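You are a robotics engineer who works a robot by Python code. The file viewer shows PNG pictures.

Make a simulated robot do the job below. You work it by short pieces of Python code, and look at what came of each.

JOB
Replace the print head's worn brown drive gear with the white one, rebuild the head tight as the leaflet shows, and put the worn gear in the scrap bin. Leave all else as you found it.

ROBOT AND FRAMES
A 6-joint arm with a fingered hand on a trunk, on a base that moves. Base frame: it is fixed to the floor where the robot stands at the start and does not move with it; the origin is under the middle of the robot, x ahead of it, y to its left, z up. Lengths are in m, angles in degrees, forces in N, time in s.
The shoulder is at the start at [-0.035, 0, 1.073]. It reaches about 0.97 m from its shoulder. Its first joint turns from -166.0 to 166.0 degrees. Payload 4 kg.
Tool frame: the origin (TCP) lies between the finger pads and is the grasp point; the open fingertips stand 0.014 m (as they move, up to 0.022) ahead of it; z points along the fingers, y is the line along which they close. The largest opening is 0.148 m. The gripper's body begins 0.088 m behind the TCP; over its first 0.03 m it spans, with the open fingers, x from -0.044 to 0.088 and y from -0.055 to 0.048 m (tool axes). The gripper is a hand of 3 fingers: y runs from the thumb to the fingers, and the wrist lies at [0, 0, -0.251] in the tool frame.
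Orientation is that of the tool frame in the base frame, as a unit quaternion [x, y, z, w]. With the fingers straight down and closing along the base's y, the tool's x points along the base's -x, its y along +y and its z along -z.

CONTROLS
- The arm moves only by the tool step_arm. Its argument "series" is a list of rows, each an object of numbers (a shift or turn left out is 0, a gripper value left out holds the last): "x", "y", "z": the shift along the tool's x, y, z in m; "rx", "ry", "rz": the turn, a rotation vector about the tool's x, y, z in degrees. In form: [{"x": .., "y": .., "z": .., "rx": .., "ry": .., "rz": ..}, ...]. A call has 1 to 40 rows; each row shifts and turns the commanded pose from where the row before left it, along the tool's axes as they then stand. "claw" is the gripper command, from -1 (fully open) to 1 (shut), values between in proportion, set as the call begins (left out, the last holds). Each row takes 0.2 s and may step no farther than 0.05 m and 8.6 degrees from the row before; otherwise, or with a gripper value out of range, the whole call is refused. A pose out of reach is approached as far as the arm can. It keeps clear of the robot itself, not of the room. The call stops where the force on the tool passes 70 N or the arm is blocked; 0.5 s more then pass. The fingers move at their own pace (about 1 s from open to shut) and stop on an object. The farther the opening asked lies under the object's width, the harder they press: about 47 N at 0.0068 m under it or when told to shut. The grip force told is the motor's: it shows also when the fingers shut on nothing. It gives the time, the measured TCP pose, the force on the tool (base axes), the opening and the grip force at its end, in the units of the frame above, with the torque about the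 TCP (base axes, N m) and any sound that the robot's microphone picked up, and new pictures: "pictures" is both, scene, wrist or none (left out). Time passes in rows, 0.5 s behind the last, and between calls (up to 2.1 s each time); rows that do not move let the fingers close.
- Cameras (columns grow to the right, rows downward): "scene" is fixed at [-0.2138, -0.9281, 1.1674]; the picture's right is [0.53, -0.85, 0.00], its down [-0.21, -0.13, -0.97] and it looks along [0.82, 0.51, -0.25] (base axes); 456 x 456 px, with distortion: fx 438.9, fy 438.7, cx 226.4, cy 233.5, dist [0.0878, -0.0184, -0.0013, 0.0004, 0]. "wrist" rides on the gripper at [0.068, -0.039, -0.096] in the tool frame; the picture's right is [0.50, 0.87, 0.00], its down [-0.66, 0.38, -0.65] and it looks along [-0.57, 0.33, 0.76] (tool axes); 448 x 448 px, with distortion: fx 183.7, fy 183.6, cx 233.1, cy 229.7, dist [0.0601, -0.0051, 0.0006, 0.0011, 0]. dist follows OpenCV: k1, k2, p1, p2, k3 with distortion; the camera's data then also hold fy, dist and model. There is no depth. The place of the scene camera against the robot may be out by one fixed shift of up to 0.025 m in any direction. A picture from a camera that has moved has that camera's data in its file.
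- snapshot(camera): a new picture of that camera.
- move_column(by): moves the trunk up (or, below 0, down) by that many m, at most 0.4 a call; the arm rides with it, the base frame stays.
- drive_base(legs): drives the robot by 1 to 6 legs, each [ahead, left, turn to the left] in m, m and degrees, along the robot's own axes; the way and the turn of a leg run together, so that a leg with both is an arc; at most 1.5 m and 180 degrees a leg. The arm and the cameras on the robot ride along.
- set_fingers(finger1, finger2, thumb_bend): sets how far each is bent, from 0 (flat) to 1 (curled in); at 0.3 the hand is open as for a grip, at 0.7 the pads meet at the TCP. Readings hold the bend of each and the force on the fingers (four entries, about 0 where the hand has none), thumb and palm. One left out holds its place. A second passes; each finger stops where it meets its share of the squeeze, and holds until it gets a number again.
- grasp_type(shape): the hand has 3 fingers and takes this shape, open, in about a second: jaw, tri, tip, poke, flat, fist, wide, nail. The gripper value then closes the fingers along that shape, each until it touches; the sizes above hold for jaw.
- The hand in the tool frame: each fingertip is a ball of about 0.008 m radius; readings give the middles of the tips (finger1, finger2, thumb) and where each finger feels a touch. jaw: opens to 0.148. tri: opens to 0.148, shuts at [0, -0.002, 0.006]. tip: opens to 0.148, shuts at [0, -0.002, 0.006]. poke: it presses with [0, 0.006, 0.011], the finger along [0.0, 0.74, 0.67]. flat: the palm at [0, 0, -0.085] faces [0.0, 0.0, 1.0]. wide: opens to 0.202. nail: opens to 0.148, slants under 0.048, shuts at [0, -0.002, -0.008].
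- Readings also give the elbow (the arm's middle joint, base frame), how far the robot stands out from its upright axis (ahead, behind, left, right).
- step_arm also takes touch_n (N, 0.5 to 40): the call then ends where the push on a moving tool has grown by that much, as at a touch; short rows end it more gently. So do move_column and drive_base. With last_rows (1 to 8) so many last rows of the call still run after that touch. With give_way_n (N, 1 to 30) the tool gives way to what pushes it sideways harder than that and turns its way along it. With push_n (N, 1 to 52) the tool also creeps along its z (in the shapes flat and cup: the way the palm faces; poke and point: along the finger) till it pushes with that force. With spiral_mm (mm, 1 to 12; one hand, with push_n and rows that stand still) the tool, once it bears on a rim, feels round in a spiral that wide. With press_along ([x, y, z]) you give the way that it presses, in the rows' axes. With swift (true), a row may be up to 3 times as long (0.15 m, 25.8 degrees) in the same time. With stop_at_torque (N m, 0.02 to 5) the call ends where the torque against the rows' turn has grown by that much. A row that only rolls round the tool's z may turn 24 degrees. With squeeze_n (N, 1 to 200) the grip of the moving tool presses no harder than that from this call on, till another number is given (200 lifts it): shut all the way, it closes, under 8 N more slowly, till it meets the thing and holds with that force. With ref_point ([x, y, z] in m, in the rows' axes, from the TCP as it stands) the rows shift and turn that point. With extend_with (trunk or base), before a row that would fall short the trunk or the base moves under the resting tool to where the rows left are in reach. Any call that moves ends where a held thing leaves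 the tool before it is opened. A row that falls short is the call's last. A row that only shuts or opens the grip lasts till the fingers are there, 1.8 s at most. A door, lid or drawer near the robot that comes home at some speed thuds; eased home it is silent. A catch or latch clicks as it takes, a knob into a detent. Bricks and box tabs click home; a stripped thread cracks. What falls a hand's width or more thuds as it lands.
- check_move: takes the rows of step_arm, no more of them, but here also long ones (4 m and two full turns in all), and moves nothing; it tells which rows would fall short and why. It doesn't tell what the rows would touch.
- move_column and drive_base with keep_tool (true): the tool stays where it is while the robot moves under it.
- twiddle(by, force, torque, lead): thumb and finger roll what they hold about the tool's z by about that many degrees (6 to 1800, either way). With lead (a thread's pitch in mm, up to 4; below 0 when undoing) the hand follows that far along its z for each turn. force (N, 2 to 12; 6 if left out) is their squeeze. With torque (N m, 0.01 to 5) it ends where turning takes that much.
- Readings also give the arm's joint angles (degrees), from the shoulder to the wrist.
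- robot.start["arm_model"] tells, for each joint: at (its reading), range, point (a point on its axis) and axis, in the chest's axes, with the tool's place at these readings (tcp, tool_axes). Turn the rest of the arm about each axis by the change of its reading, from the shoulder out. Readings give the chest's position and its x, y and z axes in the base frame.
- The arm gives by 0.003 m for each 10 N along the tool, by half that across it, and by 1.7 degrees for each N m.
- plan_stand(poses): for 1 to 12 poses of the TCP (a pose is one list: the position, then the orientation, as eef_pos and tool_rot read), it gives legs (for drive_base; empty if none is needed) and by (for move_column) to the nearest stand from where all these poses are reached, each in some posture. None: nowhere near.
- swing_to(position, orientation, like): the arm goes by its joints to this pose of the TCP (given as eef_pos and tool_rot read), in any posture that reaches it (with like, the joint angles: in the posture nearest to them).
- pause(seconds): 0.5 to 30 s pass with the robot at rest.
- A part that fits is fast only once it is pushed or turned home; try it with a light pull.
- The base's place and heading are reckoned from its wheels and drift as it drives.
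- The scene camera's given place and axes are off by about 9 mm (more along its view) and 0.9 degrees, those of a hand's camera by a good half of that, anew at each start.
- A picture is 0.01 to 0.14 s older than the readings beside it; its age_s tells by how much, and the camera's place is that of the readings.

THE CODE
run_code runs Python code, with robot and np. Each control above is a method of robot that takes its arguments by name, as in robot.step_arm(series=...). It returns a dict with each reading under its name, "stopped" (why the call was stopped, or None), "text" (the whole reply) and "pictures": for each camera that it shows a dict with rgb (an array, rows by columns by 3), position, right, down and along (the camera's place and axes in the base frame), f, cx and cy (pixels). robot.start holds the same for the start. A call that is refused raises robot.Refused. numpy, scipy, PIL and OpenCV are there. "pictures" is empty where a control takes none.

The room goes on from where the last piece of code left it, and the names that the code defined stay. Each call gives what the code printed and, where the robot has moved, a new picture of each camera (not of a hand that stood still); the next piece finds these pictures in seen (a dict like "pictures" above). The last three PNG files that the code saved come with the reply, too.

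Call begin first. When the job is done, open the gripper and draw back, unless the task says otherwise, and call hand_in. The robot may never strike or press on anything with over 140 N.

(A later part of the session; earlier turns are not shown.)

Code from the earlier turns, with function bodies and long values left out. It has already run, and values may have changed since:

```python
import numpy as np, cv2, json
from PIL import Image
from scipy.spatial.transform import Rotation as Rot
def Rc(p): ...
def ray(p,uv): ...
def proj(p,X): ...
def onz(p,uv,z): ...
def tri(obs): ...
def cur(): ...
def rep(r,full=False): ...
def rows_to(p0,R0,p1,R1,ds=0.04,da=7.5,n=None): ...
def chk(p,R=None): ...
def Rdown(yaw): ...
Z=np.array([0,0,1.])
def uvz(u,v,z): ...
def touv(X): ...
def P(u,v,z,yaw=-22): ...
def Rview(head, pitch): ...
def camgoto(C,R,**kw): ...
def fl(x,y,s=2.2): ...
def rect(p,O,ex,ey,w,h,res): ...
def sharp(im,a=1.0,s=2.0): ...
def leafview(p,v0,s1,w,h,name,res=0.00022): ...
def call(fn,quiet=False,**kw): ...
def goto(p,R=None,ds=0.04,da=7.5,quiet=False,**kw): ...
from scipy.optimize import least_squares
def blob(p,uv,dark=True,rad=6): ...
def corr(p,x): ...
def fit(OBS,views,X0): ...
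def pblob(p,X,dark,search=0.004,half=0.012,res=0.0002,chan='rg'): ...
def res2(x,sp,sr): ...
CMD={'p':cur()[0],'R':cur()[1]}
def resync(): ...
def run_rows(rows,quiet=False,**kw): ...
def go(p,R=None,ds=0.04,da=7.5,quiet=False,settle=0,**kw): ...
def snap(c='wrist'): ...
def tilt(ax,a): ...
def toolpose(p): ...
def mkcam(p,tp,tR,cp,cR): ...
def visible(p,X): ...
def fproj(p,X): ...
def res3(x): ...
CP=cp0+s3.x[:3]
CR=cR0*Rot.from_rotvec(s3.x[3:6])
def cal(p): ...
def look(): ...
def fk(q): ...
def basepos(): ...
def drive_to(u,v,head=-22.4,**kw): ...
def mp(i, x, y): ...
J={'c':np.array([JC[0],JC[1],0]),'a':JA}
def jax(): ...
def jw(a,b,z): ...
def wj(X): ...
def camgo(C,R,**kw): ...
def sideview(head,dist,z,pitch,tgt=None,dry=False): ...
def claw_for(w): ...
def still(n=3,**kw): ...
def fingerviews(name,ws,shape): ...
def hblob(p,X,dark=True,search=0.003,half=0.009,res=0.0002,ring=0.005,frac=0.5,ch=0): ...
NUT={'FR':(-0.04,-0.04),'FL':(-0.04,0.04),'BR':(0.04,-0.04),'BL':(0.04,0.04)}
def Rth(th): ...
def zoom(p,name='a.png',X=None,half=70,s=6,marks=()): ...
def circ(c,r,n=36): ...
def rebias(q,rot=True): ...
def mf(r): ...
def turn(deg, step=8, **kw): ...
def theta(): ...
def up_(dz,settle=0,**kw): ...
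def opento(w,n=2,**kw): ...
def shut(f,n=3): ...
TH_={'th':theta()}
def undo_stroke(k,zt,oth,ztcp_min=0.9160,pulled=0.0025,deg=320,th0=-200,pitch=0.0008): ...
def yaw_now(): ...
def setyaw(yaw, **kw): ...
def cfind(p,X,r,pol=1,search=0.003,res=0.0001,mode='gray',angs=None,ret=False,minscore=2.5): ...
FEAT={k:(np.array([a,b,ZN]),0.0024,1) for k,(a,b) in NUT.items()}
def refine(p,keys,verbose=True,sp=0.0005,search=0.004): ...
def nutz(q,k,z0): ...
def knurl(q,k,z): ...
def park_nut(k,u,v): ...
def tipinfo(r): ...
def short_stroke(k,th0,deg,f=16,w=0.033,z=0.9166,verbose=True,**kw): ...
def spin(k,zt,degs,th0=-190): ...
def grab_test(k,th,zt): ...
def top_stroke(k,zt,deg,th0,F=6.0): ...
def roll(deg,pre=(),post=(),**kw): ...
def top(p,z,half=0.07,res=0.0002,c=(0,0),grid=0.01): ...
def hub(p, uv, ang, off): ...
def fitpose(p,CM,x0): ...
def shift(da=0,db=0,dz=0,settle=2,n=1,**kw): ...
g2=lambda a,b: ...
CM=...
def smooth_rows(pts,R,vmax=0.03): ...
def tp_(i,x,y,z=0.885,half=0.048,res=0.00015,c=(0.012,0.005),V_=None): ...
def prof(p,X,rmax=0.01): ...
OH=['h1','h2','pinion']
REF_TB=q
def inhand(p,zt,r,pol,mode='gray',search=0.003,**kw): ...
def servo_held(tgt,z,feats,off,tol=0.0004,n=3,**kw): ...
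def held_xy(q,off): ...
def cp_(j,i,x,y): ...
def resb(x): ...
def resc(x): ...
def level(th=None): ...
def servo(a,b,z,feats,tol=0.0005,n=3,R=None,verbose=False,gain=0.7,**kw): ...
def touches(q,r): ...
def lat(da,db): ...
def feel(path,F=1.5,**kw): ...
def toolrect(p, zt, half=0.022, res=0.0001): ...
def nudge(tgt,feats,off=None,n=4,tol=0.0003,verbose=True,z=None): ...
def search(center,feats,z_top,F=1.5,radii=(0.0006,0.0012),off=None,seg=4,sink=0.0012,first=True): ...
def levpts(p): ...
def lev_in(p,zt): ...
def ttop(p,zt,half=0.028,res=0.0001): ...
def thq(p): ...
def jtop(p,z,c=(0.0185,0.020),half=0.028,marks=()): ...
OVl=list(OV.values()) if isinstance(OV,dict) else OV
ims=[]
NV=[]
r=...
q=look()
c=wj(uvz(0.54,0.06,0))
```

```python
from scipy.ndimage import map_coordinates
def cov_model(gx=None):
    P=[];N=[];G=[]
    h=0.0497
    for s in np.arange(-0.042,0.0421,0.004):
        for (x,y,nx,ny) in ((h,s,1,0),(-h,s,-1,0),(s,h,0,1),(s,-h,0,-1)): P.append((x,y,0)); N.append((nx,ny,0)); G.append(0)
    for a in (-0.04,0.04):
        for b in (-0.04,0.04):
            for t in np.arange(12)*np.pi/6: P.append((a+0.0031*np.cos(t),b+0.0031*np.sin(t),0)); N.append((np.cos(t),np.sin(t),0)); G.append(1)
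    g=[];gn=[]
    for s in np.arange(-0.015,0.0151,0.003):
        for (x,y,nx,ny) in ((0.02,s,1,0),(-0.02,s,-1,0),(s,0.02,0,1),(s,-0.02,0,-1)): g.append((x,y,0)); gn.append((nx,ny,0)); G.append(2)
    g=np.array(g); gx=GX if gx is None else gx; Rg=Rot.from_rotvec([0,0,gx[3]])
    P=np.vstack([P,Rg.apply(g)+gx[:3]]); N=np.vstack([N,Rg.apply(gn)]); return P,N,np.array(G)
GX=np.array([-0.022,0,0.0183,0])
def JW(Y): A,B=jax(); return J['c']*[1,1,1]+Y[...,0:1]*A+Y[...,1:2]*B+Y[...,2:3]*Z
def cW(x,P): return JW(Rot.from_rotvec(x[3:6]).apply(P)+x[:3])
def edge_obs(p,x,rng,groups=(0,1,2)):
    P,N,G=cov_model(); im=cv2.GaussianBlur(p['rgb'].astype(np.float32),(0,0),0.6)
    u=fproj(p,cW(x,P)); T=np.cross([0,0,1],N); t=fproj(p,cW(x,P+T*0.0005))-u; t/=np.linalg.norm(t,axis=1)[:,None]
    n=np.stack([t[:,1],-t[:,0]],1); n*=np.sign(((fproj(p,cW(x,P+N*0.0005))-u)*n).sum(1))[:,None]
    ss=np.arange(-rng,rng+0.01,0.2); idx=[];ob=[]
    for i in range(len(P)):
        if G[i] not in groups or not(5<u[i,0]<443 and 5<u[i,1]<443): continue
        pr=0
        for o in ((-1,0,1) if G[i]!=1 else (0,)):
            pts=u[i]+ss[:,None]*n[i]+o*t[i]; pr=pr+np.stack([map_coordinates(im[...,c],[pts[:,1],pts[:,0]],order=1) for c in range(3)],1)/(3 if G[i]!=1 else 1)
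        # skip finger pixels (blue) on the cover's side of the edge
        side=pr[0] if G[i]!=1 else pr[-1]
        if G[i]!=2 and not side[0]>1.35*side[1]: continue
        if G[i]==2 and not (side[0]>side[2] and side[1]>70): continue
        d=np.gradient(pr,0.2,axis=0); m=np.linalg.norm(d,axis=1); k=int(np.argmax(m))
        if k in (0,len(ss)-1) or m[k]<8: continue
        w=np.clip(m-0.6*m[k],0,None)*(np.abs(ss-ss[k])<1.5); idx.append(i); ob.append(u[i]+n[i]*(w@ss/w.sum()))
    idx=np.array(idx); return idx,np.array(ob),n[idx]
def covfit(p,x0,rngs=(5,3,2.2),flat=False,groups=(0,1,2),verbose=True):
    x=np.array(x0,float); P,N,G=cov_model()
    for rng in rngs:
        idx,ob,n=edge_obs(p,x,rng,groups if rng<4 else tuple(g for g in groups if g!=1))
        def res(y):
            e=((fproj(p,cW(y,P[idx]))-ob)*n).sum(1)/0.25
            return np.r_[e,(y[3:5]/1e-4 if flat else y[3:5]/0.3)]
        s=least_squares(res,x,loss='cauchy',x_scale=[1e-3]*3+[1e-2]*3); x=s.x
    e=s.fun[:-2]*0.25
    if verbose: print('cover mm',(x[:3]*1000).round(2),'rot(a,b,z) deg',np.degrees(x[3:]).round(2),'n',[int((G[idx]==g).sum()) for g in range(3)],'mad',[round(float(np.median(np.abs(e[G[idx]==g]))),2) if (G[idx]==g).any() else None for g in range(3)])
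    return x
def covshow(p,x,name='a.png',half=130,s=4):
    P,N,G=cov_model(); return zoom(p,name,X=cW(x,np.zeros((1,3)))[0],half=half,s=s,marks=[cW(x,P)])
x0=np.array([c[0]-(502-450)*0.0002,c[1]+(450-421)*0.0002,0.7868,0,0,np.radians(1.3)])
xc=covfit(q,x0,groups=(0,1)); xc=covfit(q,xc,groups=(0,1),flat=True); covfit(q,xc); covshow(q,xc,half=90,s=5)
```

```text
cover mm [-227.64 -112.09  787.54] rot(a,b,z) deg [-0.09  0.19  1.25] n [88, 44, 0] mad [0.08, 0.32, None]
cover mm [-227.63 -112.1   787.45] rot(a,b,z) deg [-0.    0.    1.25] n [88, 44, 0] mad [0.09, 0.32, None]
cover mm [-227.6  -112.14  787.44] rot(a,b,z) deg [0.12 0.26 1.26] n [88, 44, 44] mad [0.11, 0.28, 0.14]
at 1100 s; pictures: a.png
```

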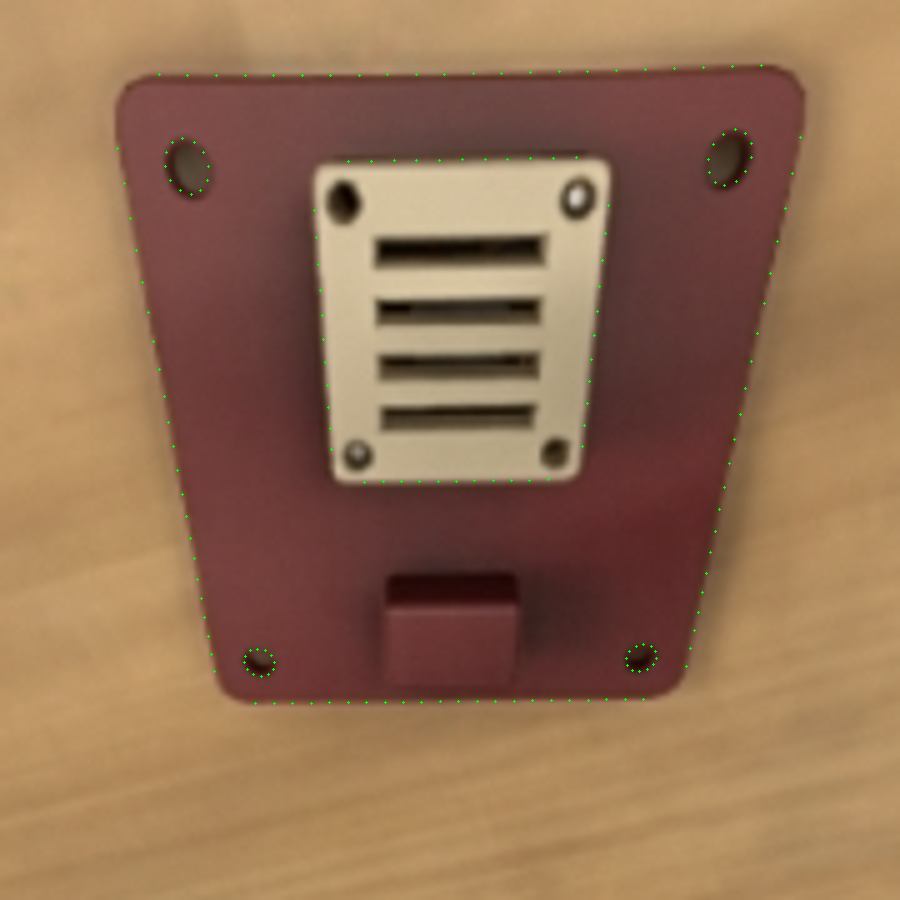

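```python
XC0=xc.copy()
r=run_rows(smooth_rows([CMD['p'],CMD['p']*[1,1,0]+[0,0,0.96],jw(0.0274,0,0.96),jw(0.0274,0,0.945)],CMD['R'],vmax=0.04)+[dict(x=0)]*2,quiet=True)
OH2=OH+['idl']
RH=[]
q=servo(0.0274,0,0.945,OH,n=2); RH.append(q)
q=servo(0.0274,0,0.932,OH,n=2); RH.append(q)
ims=[]
views=[RH[1],NV[0],OVl[2],OVl[3]]
for p in views:
    row=[]
    for k in ('FL','FR','BL','BR'):
        a,b=NUT[k]; im=top(p,0.908,half=0.012,res=0.0001,c=(a,b),grid=0)
        for zz,rr,col in ((0.908,0.001,(0,255,0)),(0.8877,0.0025,(255,255,0)),(0.8877,0.006,(255,255,0))):
            for X in circ(jw(a,b,zz),rr,16):
                w=wj(onz(p,proj(p,X)[0],0.908)); cv2.circle(im,(int(round((b+0.012-w[1])*1e4)),int(round((a+0.012-w[0])*1e4))),1,col,-1)
        row.append(im)
    ims.append(np.hstack(row))
Image.fromarray(np.vstack(ims)).save('a.png')
```

```text
servo err mm [-0.28 -0.73  0.38] tilt [ 0.2  -0.14] nf 3 
servo err mm [ 0.62 -0.36 -0.07] tilt [ 0.13 -0.09] nf 3
at 1107 s; pictures: scene, wrist, a.png
```

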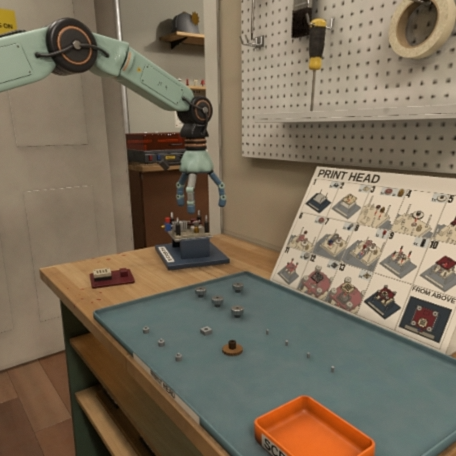

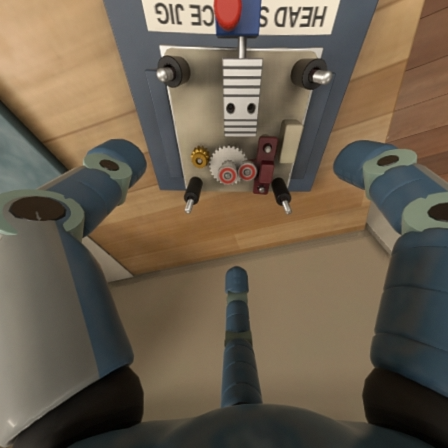

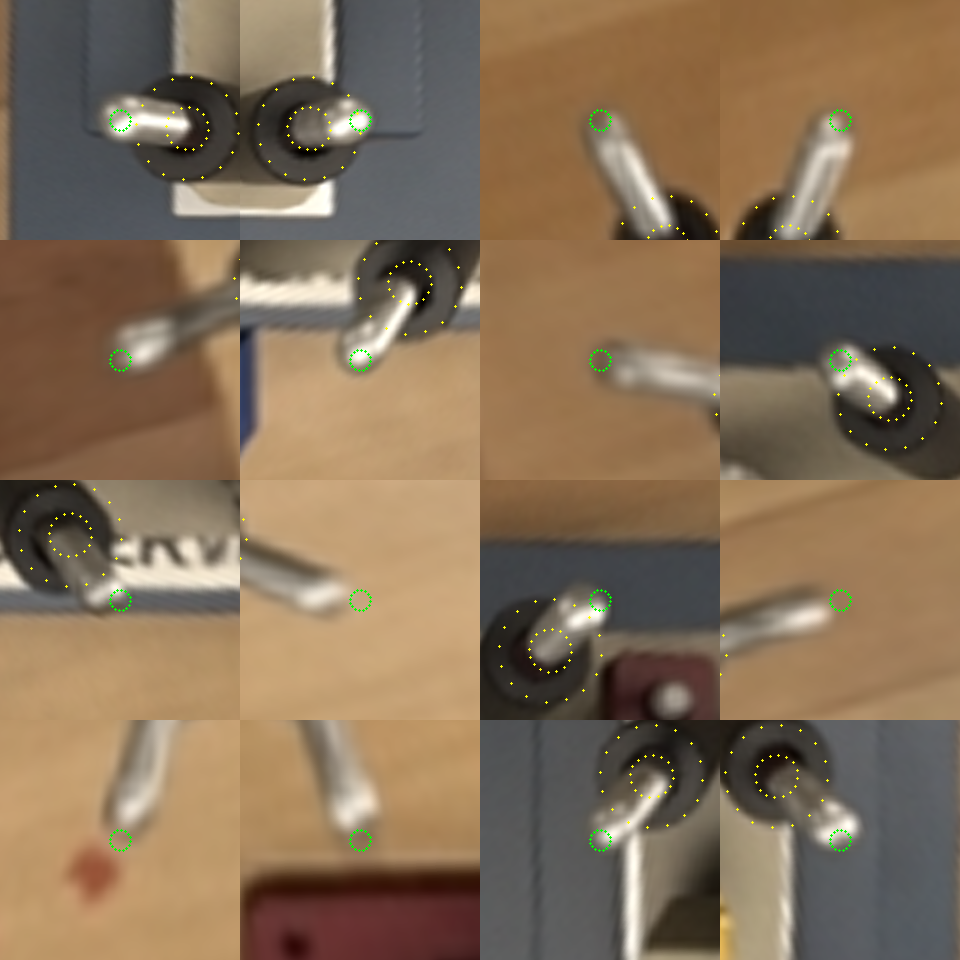

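```python
def cpt(x,a,b,z): return cW(x,np.array([[a,b,z]]))[0]
G0=cpt(XC0,0.0285,0,0)
TH_['th']=1.25
r=go(jw(0.0274,0,0.96),Rth(1.25),quiet=True)
r=run_rows(smooth_rows([CMD['p'],G0*[1,1,0]+[0,0,0.96],G0*[1,1,0]+[0,0,0.825]],CMD['R'],vmax=0.04)+[dict(x=0)]*2,claw=claw_for(0.042),quiet=True)
def cov_in_tool(q,x):
    # TCP in the cover's frame (mm), and tool z axis / theta there
    Rc_=Rot.from_rotvec(x[3:6]); t=Rc_.inv().apply(wj(q['tp'])-x[:3]); A,B=jax(); M=np.stack([A,B,Z])
    zt=Rc_.inv().apply(M@q['tR'].apply([0,0,1])); f2=Rc_.inv().apply(M@q['tR'].apply([-np.cos(np.radians(30)),0.5,0]))
    return t,np.degrees(zt[:2]),float(np.degrees(np.arctan2(f2[1],f2[0])))
def cshow(q,x):
    t,tl,th=cov_in_tool(q,x); print('  tcp in cover',(t*1000).round(2),'tool tilt',tl.round(2),'theta',round(th,2)); return t
q=look(); x=covfit(q,XC0); t=cshow(q,x)
r=shift(0.0285-t[0],-t[1],0.019-t[2],n=2,touch_n=2)
q=look(); x=covfit(q,XC0); t=cshow(q,x); print(tipinfo(r))
covshow(q,x,half=150,s=3); None
```

```text
cover mm [-226.17 -111.63  786.34] rot(a,b,z) deg [0.17 0.17 1.27] n [70, 24, 44] mad [0.1, 0.41, 0.22]
  tcp in cover [27.61 -0.54 36.55] tool tilt [ 0.43 -0.19] theta -0.08
cover mm [-226.37 -112.11  786.62] rot(a,b,z) deg [0.25 0.13 1.32] n [72, 34, 44] mad [0.1, 0.44, 0.38]
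  tcp in cover [28.86 -0.73 19.03] tool tilt [ 0.37 -0.32] theta -0.1
open 0.0430 rho [27.6 29.6 29. ] ang [ 30. 150. -90.] z [5.1 6.6 6.1] ff [0.0, 0.0, 0.0]
at 1112 s; pictures: scene, wrist, a.png
```

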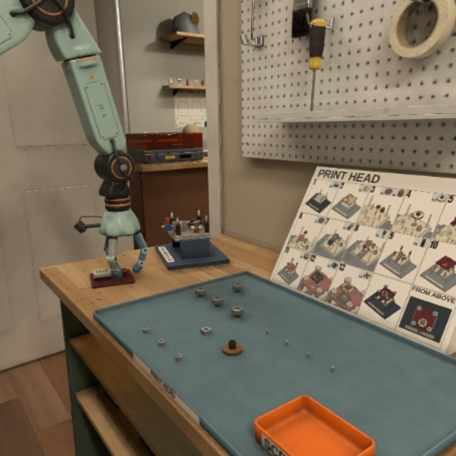

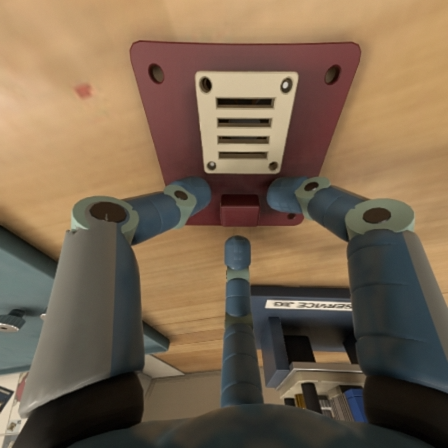

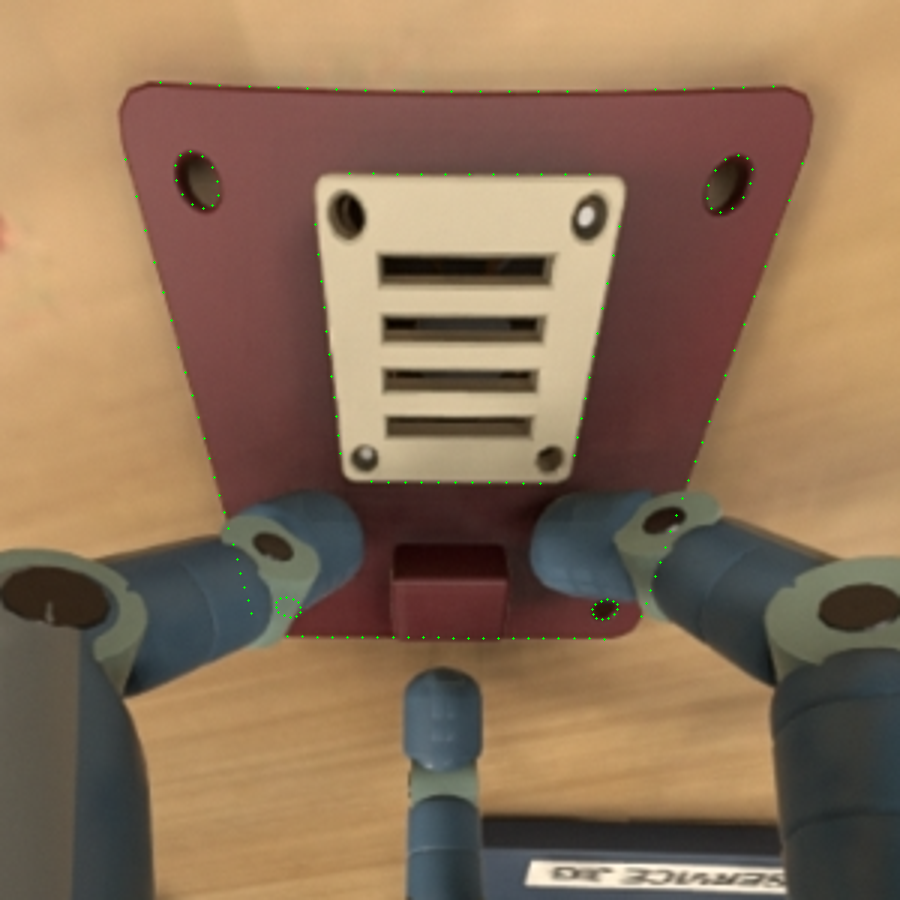

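```python
XC1=x.copy()
r=shift(0.0,0.0007,0.0158-t[2],n=2,touch_n=2); print(mf(r),r['stopped'])
q=look(); x=covfit(q,XC1); t=cshow(q,x)
r=shut(3,6); print(tipinfo(r),mf(r),r.get('bends'),[k for k in r.keys()])
q=look(); x=covfit(q,XC1); t=cshow(q,x)
def touch_cov(q,r,x): return [None if t is None else (Rot.from_rotvec(x[3:6]).inv().apply(wj(q['tp']+q['tR'].apply(t))-x[:3])*1000).round(1) for t in r.get('touch',[])]
def tips_cov(q,r,x): return [(Rot.from_rotvec(x[3:6]).inv().apply(wj(q['tp']+q['tR'].apply(t))-x[:3])*1000).round(1) for t in r['fingertips']]
print(touch_cov(q,r,x)); print(tips_cov(q,r,x))
zoom(q,'a.png',half=60,s=7); None
```

```text
[-0.01  0.32  0.05] None
cover mm [-226.13 -111.61  786.26] rot(a,b,z) deg [0.22 0.2  1.28] n [73, 36, 44] mad [0.12, 0.48, 0.35]
  tcp in cover [29.03 -0.21 16.66] tool tilt [ 0.51 -0.26] theta -0.09
open 0.0258 rho [23.4 16.8 20.3] ang [ 31. 149. -92.] z [6.6 5.3 6.8] ff [2.2, 1.7, 2.6] [-0.03  0.13  0.28] None ['stopped', 'text', 'time', 'eef_pos', 'tool_rot', 'ft_force', 'mean force', 'wrist_torque', 'opening', 'grasp_force', 'shape', 'bend', 'finger forces', 'fingertips', 'touch', 'joint angles', 'elbow', "joints allow a turn about the tool's z of", 'trunk travel left (down, up)', 'robot x, y, heading', 'stands out', 'chest position', 'chest axes', 'pictures', 'short']
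cover mm [-225.6  -110.68  786.41] rot(a,b,z) deg [0.26 0.15 1.27] n [68, 29, 44] mad [0.09, 0.37, 0.28]
  tcp in cover [28.45 -1.07 16.38] tool tilt [ 0.45 -0.3 ] theta -0.08
[array([20.3, 12.9, 10.3]), array([38. , -1.4, 11.1]), array([ 20.4, -13.1,   9.8])]
[array([17.1, 19.3,  9.6]), array([45.3, -0.9, 11.2]), array([ 18.9, -19. ,   9.6])]
at 1115 s; pictures: scene, wrist, a.png
```

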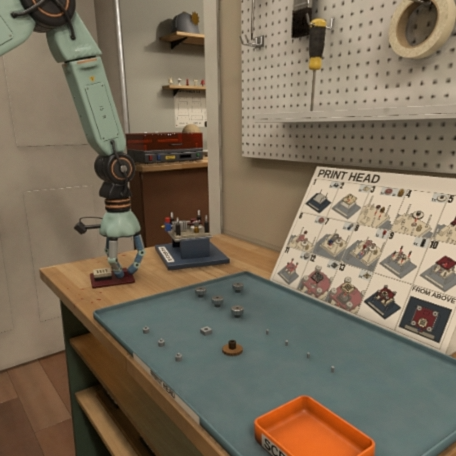

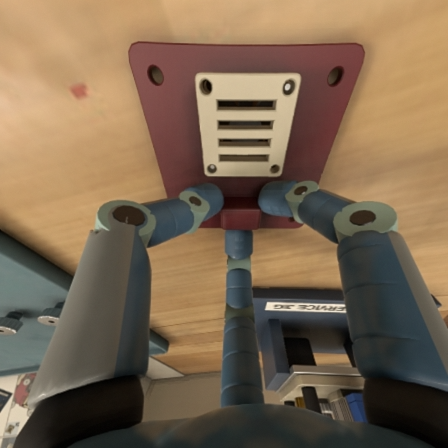

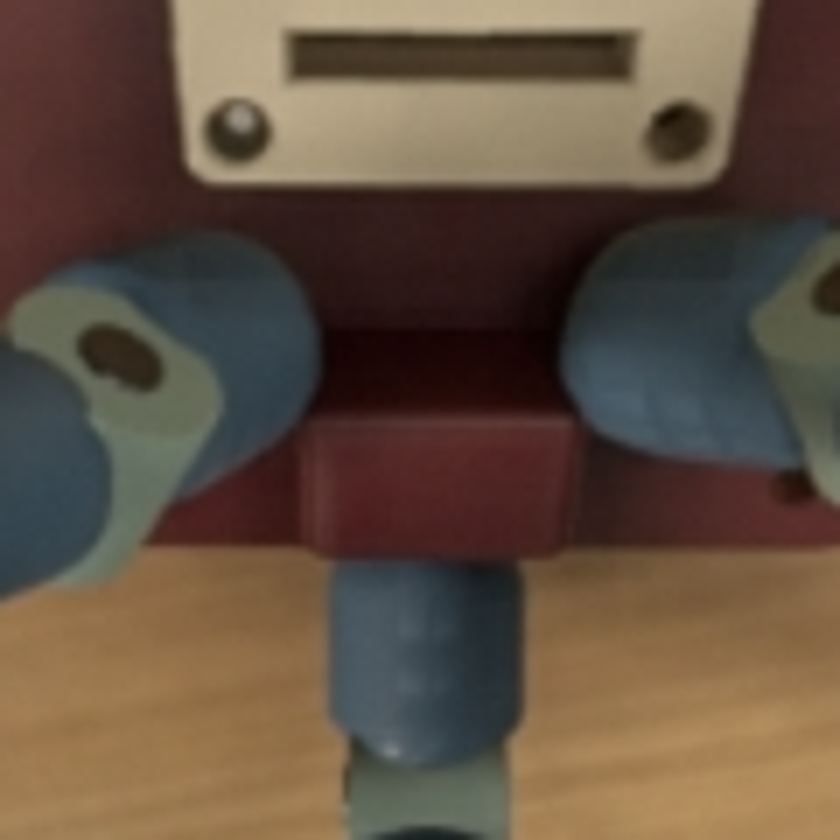

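```python
r=shut(9,4); print(tipinfo(r),mf(r))
q=look(); x=covfit(q,x); t=cshow(q,x); print(touch_cov(q,r,x)); print(tips_cov(q,r,x))
for i in range(2):
    r=run_rows([dict(z=-0.001)]*3+[dict(x=0)]*2,quiet=True); print(tipinfo(r),mf(r),r['wrist_torque'],r['stopped'])
    x[2]+=0.002; q=look(); x=covfit(q,x,rngs=(6,5,3,2.2)); t=cshow(q,x); print(touch_cov(q,r,x)); print(tips_cov(q,r,x))
covshow(q,x,half=150,s=3); None
```

```text
open 0.0247 rho [22.1 14.9 20.2] ang [ 31. 146. -89.] z [4.7 5.2 6. ] ff [6.8, 5.9, 6.6] [-0.19 -0.46 -0.14]
cover mm [-225.48 -110.41  786.47] rot(a,b,z) deg [ 0.22 -0.02  0.74] n [69, 28, 44] mad [0.11, 0.29, 0.28]
  tcp in cover [28.43 -1.05 16.23] tool tilt [ 0.28 -0.26] theta 0.45
[array([20.9, 13.2, 11. ]), array([37.7,  0. , 11.2]), array([ 20.2, -13.8,  10.2])]
[array([17.4, 18. , 11.4]), array([43.3,  0. , 11.1]), array([ 18.2, -18.5,  10.3])]
open 0.0249 rho [22.1 14.9 20.2] ang [ 31. 146. -89.] z [4.7 5.2 6. ] ff [7.0, 6.7, 7.2] [ 0.13  0.44 -0.56] [-0.04, -0.01, 0.03] None
cover mm [-226.69 -110.31  790.68] rot(a,b,z) deg [ 0.17 -1.82 -0.26] n [71, 30, 44] mad [0.1, 0.42, 0.37]
  tcp in cover [28.8  -0.98 15.85] tool tilt [-1.52 -0.19] theta 1.47
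[array([20.1, 12.8, 11. ]), array([38. , -0.3, 10.3]), array([ 19.4, -12.8,  11.5])]
[array([17.3, 17.9, 11.4]), array([43.5,  0.4, 10.3]), array([ 18.6, -18.6,  10.2])]
open 0.0249 rho [22.1 14.9 20.2] ang [ 31. 146. -89.] z [4.7 5.2 6. ] ff [7.7, 6.7, 7.2] [ 0.2  -0.27 -1.13] [-0.01, -0.06, 0.02] None
cover mm [-226.09 -111.07  792.52] rot(a,b,z) deg [ 0.2  -1.86  0.22] n [71, 30, 44] mad [0.08, 0.46, 0.32]
  tcp in cover [28.79 -1.03 15.82] tool tilt [-1.5  -0.25] theta 1.03
[array([19.8, 12.8, 11.4]), array([38. , -0.8, 10.1]), array([ 19.9, -13. ,  11.2])]
[array([17.5, 18. , 11.3]), array([43.5,  0.2, 10.2]), array([ 18.5, -18.5,  10.2])]
at 1118 s; pictures: scene, wrist, a.png
```

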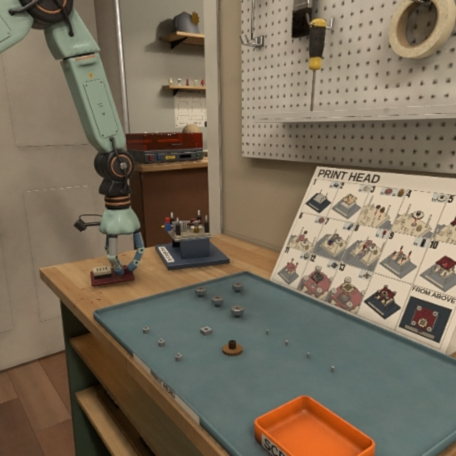

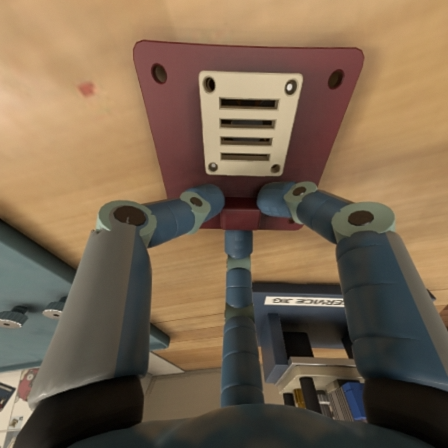

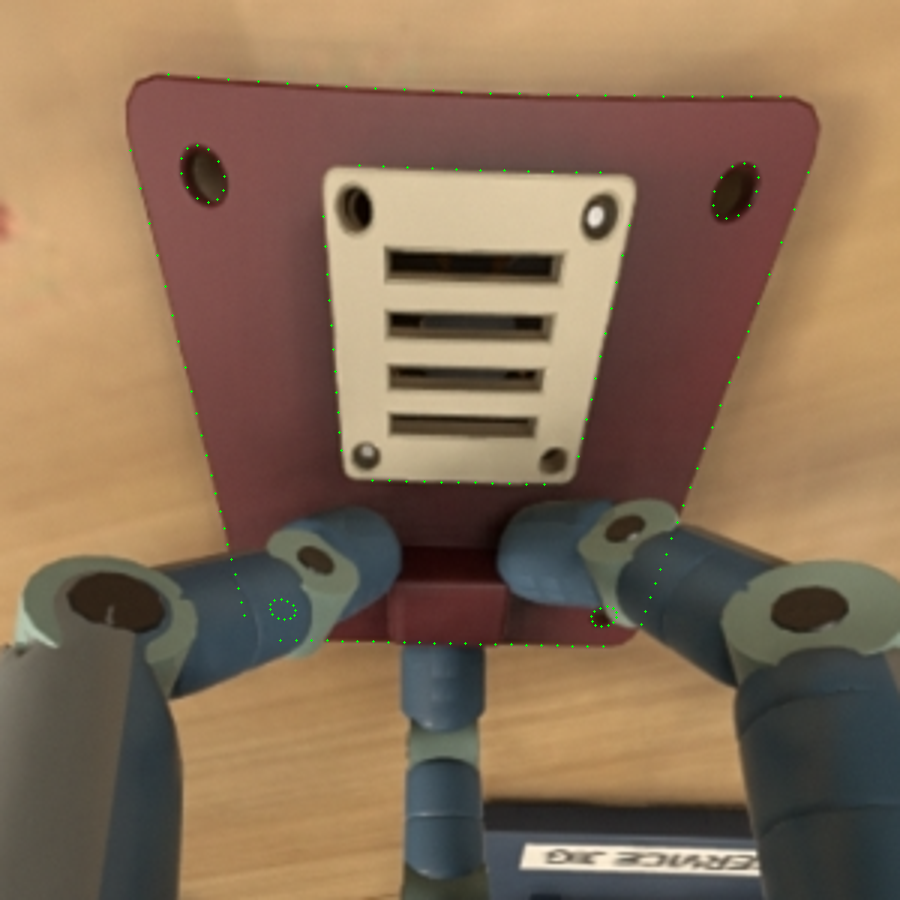

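```python
def Mj(): A,B=jax(); return Rot.from_matrix(np.stack([A,B,Z],1))
def set_inhand(q,x):
    Rw=Mj()*Rot.from_rotvec(x[3:6]); IH['R']=q['tR'].inv()*Rw; IH['t']=q['tR'].inv().apply(jw(*x[:3])-q['tp'])
IH={}; set_inhand(q,x)
def covnow(verbose=True,q=None):
    q=look() if q is None else q
    x0=np.r_[wj(q['tp']+q['tR'].apply(IH['t'])),(Mj().inv()*q['tR']*IH['R']).as_rotvec()]
    x=covfit(q,x0,rngs=(4.5,3,2.2),verbose=verbose); set_inhand(q,x)
    if verbose: cshow(q,x)
    return q,x
def covtool(xt):
    Rw=Mj()*Rot.from_rotvec(xt[3:6]); R_=Rw*IH['R'].inv(); return jw(*xt[:3])-R_.apply(IH['t']),R_
r=call('pause',seconds=3,quiet=True); print(tipinfo(r),mf(r)); q,x=covnow()
p_,R_=covtool(np.r_[x[:2],0.80,0,0,0]); rebias(q)
r=go(p_,R_,ds=0.002,da=0.5,settle=2,quiet=True); print(tipinfo(r),mf(r)); q,x=covnow()
```

```text
open 0.0249 rho [22.1 14.9 19.9] ang [ 31. 146. -90.] z [4.7 5.2 4.3] ff [7.9, 6.4, 7.2] [ 0.03  0.12 -0.94]
cover mm [-226.09 -111.21  792.66] rot(a,b,z) deg [ 0.1  -1.33  0.51] n [69, 29, 44] mad [0.1, 0.32, 0.44]
  tcp in cover [28.59 -1.08 15.93] tool tilt [-0.98 -0.15] theta 0.74
open 0.0249 rho [22.1 14.9 19.9] ang [ 31. 146. -90.] z [4.7 5.2 4.3] ff [7.9, 6.3, 7.1] [-0.45 -0.07 -0.48]
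cover mm [-225.86 -110.3   800.36] rot(a,b,z) deg [ 0.16  0.32 -0.15] n [71, 28, 44] mad [0.11, 0.38, 0.37]
  tcp in cover [28.53 -1.03 16.01] tool tilt [-0.87 -0.18] theta 0.8
at 1123 s; pictures: scene, wrist
```

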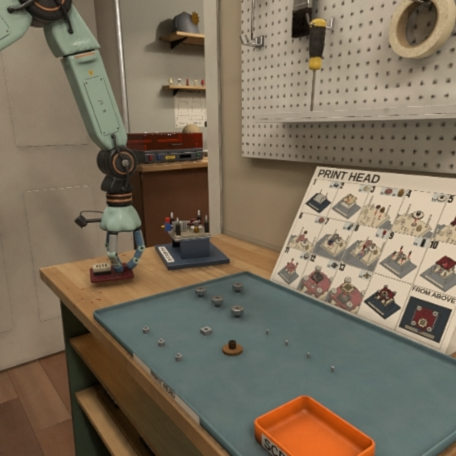

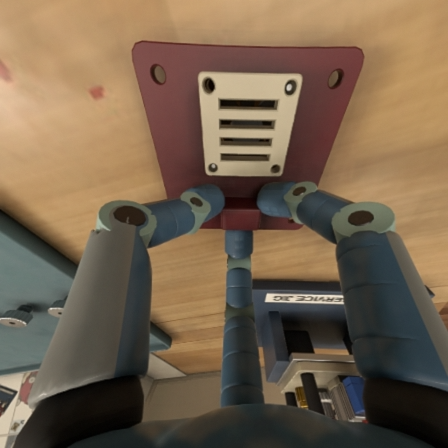

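```python
p1_,R_=covtool(np.r_[x[:2],0.935,0,0,0]); p2_,R_=covtool(np.r_[0,0,0.935,0,0,0])
r=run_rows(smooth_rows([CMD['p'],CMD['p']*[1,1,0]+[0,0,p1_[2]]],CMD['R'],vmax=0.012)+[dict(x=0)],quiet=True); print(tipinfo(r),mf(r),r['stopped']); q,x=covnow()
t,tl,th=cov_in_tool(q,x)
if abs(tl[0])<4 and abs(tl[1])<3 and t[2]<0.018:
    r=run_rows(smooth_rows([CMD['p'],p2_],CMD['R'],vmax=0.014)+[dict(x=0)]*2,quiet=True); print(tipinfo(r),mf(r),r['stopped']); q,x=covnow()
covshow(q,x,half=150,s=3); None
```

```text
open 0.0252 rho [22.1 14.9 19.9] ang [ 31. 146. -90.] z [4.7 5.2 4.3] ff [8.9, 6.4, 7.9] [-1.04  0.3  -1.  ] None
cover mm [-225.02 -109.73  936.28] rot(a,b,z) deg [0.61 0.48 0.05] n [70, 26, 44] mad [0.08, 0.33, 0.29]
  tcp in cover [28.48 -0.97 16.  ] tool tilt [-0.66 -0.62] theta 0.61
open 0.0253 rho [20.9 14.9 19.9] ang [ 32. 146. -90.] z [5.3 5.2 4.3] ff [8.7, 6.2, 7.5] [ 0.18 -0.45 -0.75] None
cover mm [  1.13   1.72 933.77] rot(a,b,z) deg [ 0.99  0.36 -1.43] n [66, 29, 44] mad [0.11, 0.25, 0.27]
  tcp in cover [28.37 -0.75 16.  ] tool tilt [-0.84 -1.05] theta 2.13
at 1132 s; pictures: scene, wrist, a.png
```

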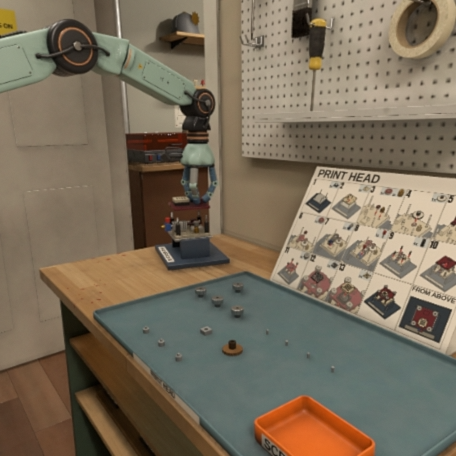

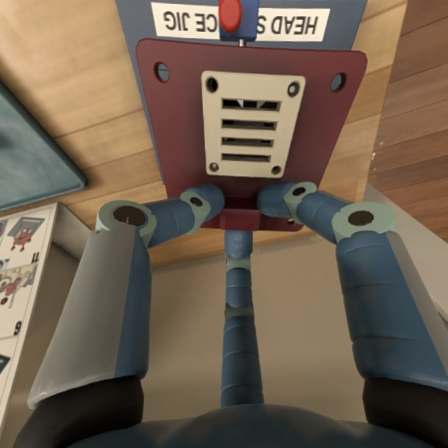

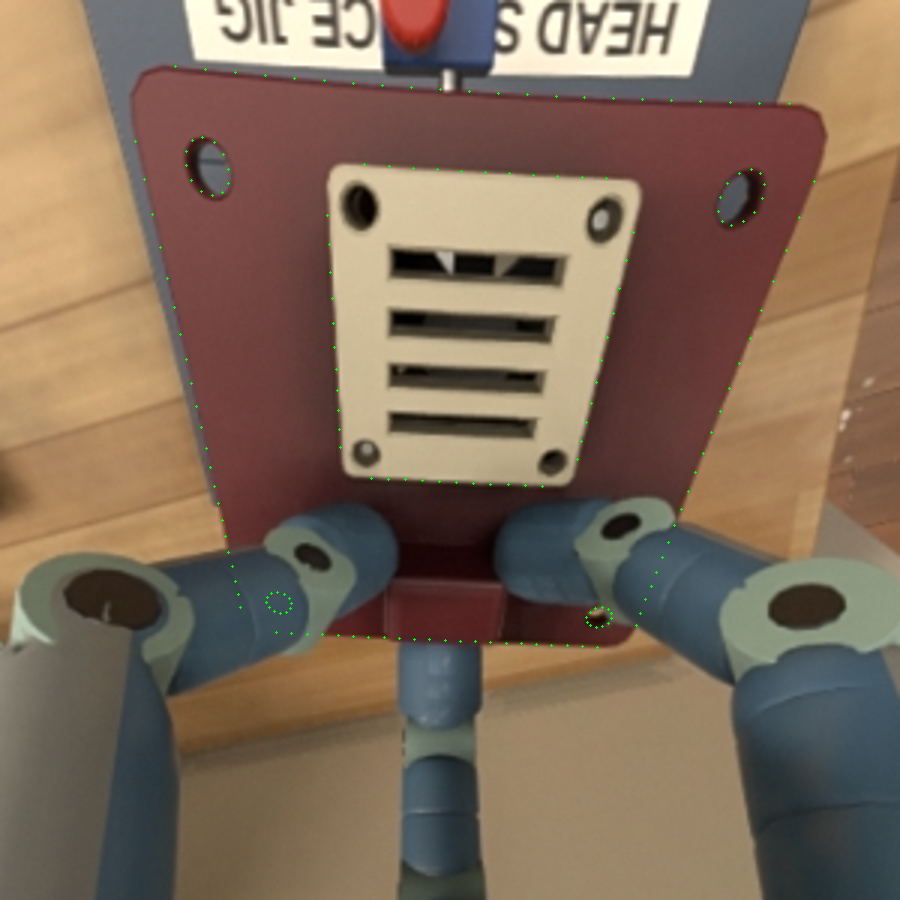

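```python
def patch_obs(p,ref,X,ha,hb,srch=0.004,res=0.0002):
    A,B=jax(); O=jw(*X)
    def rc(pp,ea,eb):
        na,nb=int(round(2*ea/res))+1,int(round(2*eb/res))+1
        return rect(pp,O+ea*A+eb*B,-B,-A,2*eb+2*res,2*ea+2*res,res)[:na,:nb].astype(np.float32)
    T=rc(ref,ha,hb); I=rc(p,ha+srch,hb+srch)
    S=cv2.matchTemplate(I,T,cv2.TM_CCOEFF_NORMED); iy,ix=np.unravel_index(np.argmax(S),S.shape)
    if min(iy,ix)==0 or iy==S.shape[0]-1 or ix==S.shape[1]-1: return None,0
    dx=0.5*(S[iy,ix-1]-S[iy,ix+1])/(S[iy,ix-1]-2*S[iy,ix]+S[iy,ix+1]); dy=0.5*(S[iy-1,ix]-S[iy+1,ix])/(S[iy-1,ix]-2*S[iy,ix]+S[iy+1,ix])
    return O-B*((ix+dx)*res-srch)-A*((iy+dy)*res-srch),float(S[iy,ix])
ims=[top(p,0.791,half=0.07,res=0.0003,c=(-0.06,0),grid=0.01) for p in (RH[0],RH[1],q)]
ims2=[top(p,0.892,half=0.035,res=0.00015,c=(-0.06,0),grid=0.01) for p in (RH[0],RH[1],q)]
Image.fromarray(np.vstack([np.hstack(ims)[:,:1398],np.hstack(ims2)[:,:1398]])).save('a.png')
```

```text
at 1132 s; pictures: a.png
```

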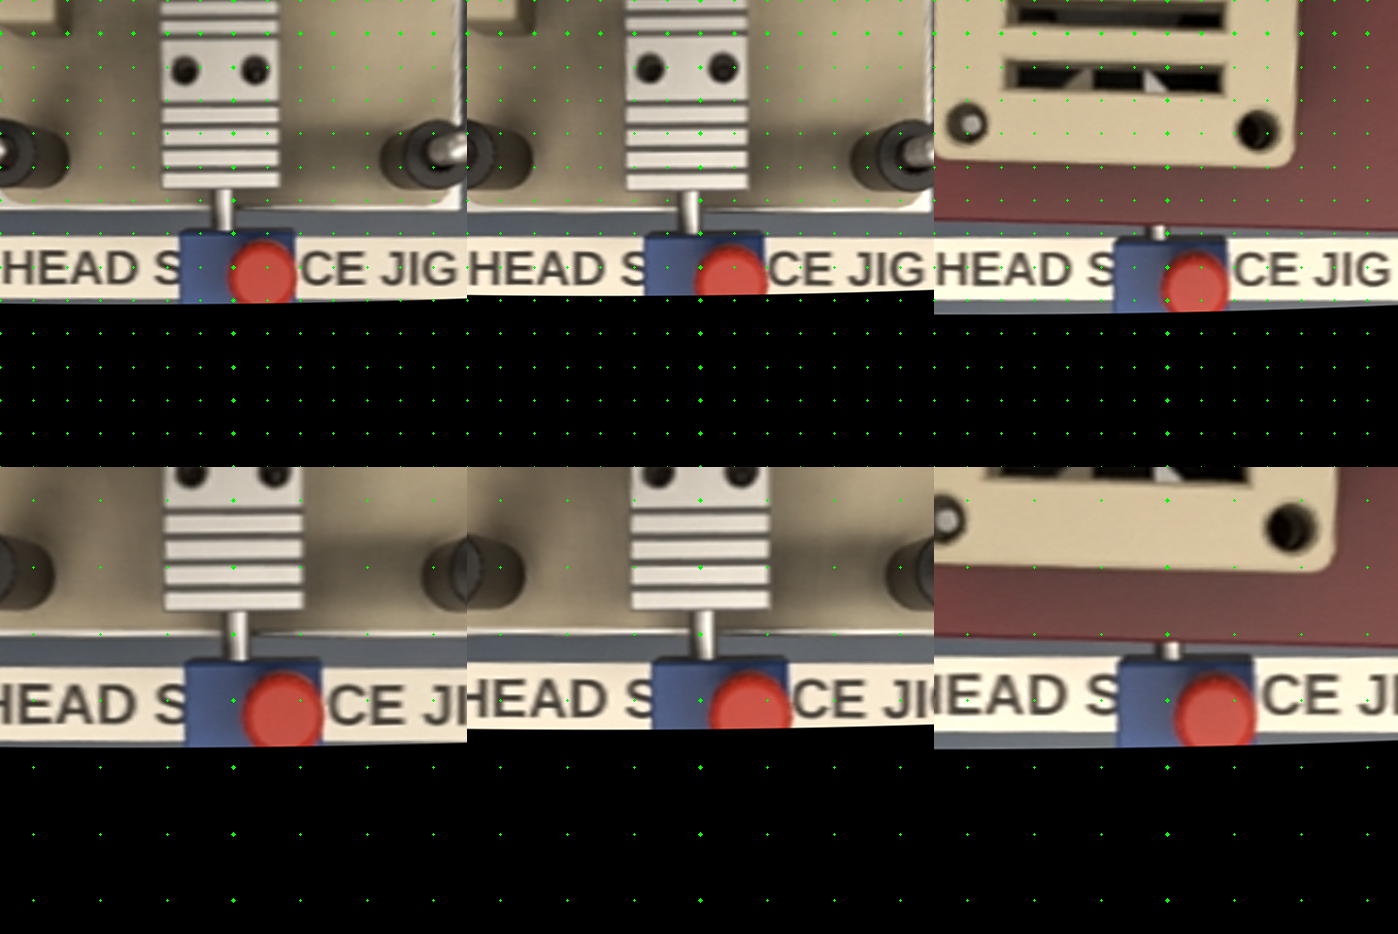

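```python
PATCH=[((-0.0695,0.045,0.791),0.0055,0.012),((-0.0695,-0.042,0.791),0.0055,0.012),((-0.0592,-0.0073,0.898),0.003,0.005)]
def refine2(p,ref,verbose=True):
    obs=[]
    for X,ha,hb in PATCH:
        Y,sc=patch_obs(p,ref,X,ha,hb,srch=0.003)
        if Y is not None and sc>0.75: obs.append((jw(*X),proj(p,Y)[0],sc))
    def mk(x): return mkcam(p,p['tp']+x[:3],Rot.from_rotvec(x[3:])*p['tR'],CP,CR)
    def res(x):
        q=mk(x); return np.concatenate([(fproj(q,X)-b)/0.3 for X,b,_ in obs]+[x[:2]/0.0012,x[2:3]/0.0005,x[3:]/np.radians(0.08)])
    s=least_squares(res,np.zeros(6),loss='soft_l1',x_scale=0.001); q=mk(s.x); q['nf']=len(obs)
    if verbose: print('ref2',[round(o[2],2) for o in obs],(s.fun[:2*len(obs)]*0.3).round(1),'shift',(s.x[:3]*1000).round(1))
    return q
def covlook(): return covnow(q=refine2(look(),RH[0]))
def covmove(q,x,xt,gain=0.8,**kw):
    p_,R_=covtool(xt); dp=p_-q['tp']; dR=(R_*q['tR'].inv()).as_rotvec()
    dp=np.r_[dp[:2]*gain,dp[2]]
    return go(CMD['p']+dp,Rot.from_rotvec(dR*gain)*CMD['R'],ds=0.003,da=0.5,settle=2,quiet=True,**kw)
q,x=covlook()
r=covmove(q,x,np.r_[0,0,0.924,0,0,0],gain=1.0); q,x=covlook()
r=covmove(q,x,np.r_[0,0,0.9165,0,0,0],touch_n=1.5); print(r['stopped'],mf(r)); q,x=covlook()
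im=covshow(q,x,None,half=150,s=3)
def holes_view(q,x):
    ims=[]
    for k in ('FL','FR','BL'):
        a,b=NUT[k]; ims.append(zoom(q,None,X=cpt(x,a,b,0),half=20,s=10,marks=[circ(jw(a,b,0.907),0.001,10),cW(x,circ([a,b,0],0.0031,16)),cW(x,circ([a,b,-0.006],0.0031,8))]))
    return np.hstack(ims)
Image.fromarray(holes_view(q,x)).save('a.png')
```

```text
ref2 [0.99, 0.99, 0.98] [ 0.1  0.1 -0.  -0.  -0.  -0. ] shift [ 0.  -0.4  0. ]
cover mm [  1.39   1.48 933.81] rot(a,b,z) deg [ 0.99  0.35 -1.44] n [66, 30, 44] mad [0.11, 0.28, 0.27]
  tcp in cover [28.37 -0.75 16.  ] tool tilt [-0.83 -1.05] theta 2.12
ref2 [0.98, 0.98, 0.96] [ 0.1  0.   0.2 -0.2 -0.1  0.1] shift [ 1.   0.3 -0. ]
cover mm [ -0.06   0.43 925.53] rot(a,b,z) deg [-0.39  0.26  0.16] n [64, 29, 44] mad [0.11, 0.29, 0.32]
  tcp in cover [28.37 -0.92 15.96] tool tilt [-0.86 -0.81] theta 2.16
None [-0.51  0.04 -0.78]
ref2 [0.99, 0.98, 0.96] [-0.1 -0.   0.2 -0.2  0.   0.1] shift [ 1.2  0.7 -0.2]
cover mm [  0.01  -0.24 915.88] rot(a,b,z) deg [0.4  0.05 0.12] n [70, 30, 44] mad [0.1, 0.5, 0.31]
  tcp in cover [28.37 -0.72 15.95] tool tilt [-0.86 -1.03] theta 2.16
at 1135 s; pictures: scene, wrist, a.png
```

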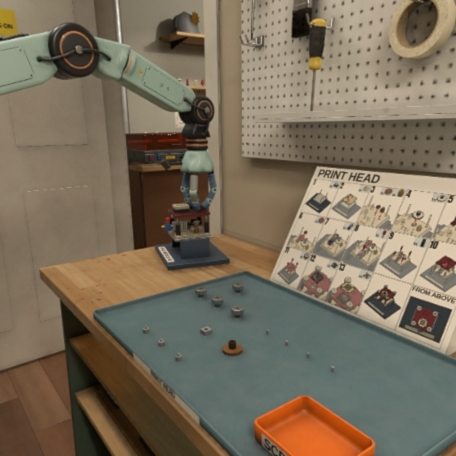

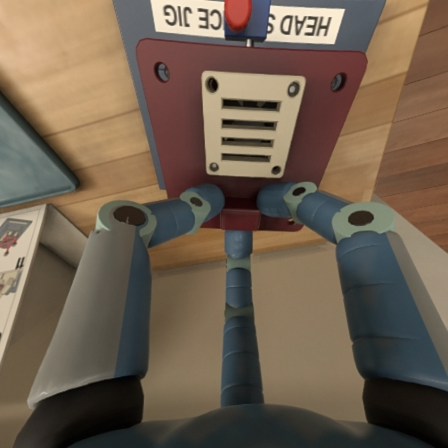

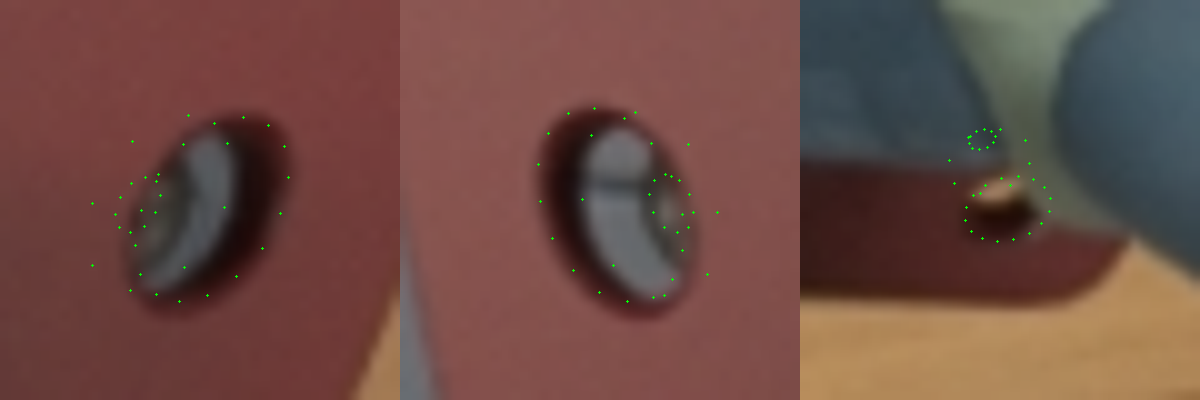

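```python
r=shift(0,0,-0.010,n=10,touch_n=1.5); print(r['stopped'],mf(r),tipinfo(r)); q,x=covlook()
Image.fromarray(holes_view(q,x)).save('a.png')
```

```text
None [ 0.06  0.99 -0.48] open 0.0253 rho [20.9 14.9 19.9] ang [ 32. 146. -90.] z [5.3 5.2 4.3] ff [9.0, 6.4, 6.9]
ref2 [0.99, 0.99, 0.91] [-0.2  0.2  0.2  0.1  0.  -0.2] shift [-0.3  0.1 -0.2]
cover mm [ -0.38  -0.03 905.69] rot(a,b,z) deg [ 0.24 -0.07 -0.08] n [71, 19, 44] mad [0.12, 0.7, 0.42]
  tcp in cover [28.33 -1.1  15.86] tool tilt [-0.79 -0.89] theta 2.33
at 1138 s; pictures: scene, wrist, a.png
```

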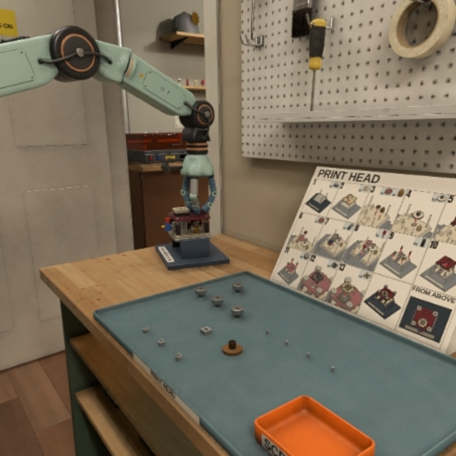

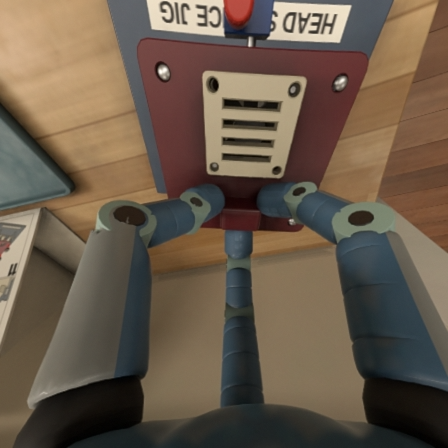

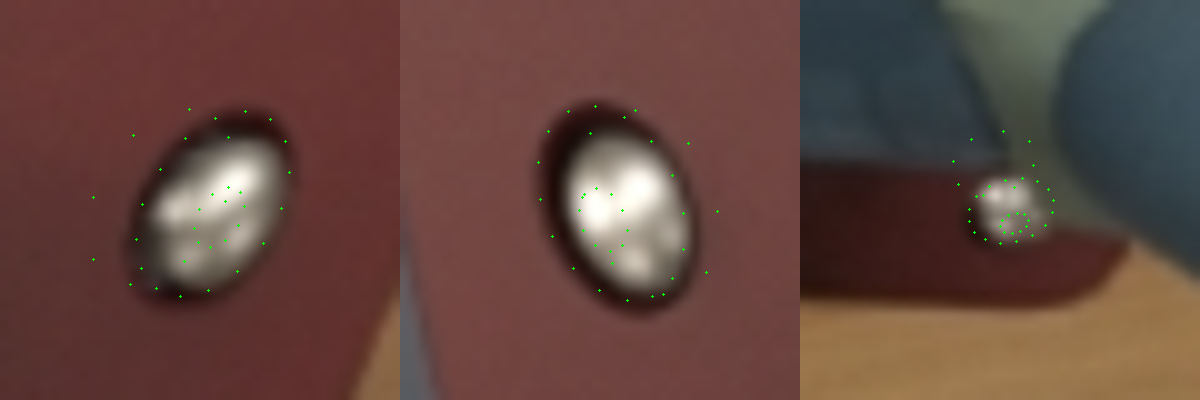

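```python
r=shift(0.0002,0,-0.0155,n=16,touch_n=2.0); print(r['stopped'],mf(r),tipinfo(r)); q,x=covlook()
covshow(q,x,half=150,s=3); None
```

```text
stopped in row 15: the force on the tool changed by as much as was asked; the commanded pose now lies on the row's line, as far along as the tool got [-1.45 -0.3  -0.1 ] open 0.0229 rho [18.7 12.  15.9] ang [ 24. 141. -90.] z [4.3 4.8 3.9] ff [6.6, 5.1, 4.4]
ref2 [0.99, 0.98] [-0.1  0.1  0.1 -0.1] shift [-0.2  0.2 -0.2]
cover mm [  0.09   0.48 894.03] rot(a,b,z) deg [ 0.41  0.43 -1.02] n [71, 18, 44] mad [0.16, 0.72, 0.22]
  tcp in cover [28.26 -1.46 15.28] tool tilt [-0.55 -1.06] theta 3.32
at 1141 s; pictures: scene, wrist, a.png
```

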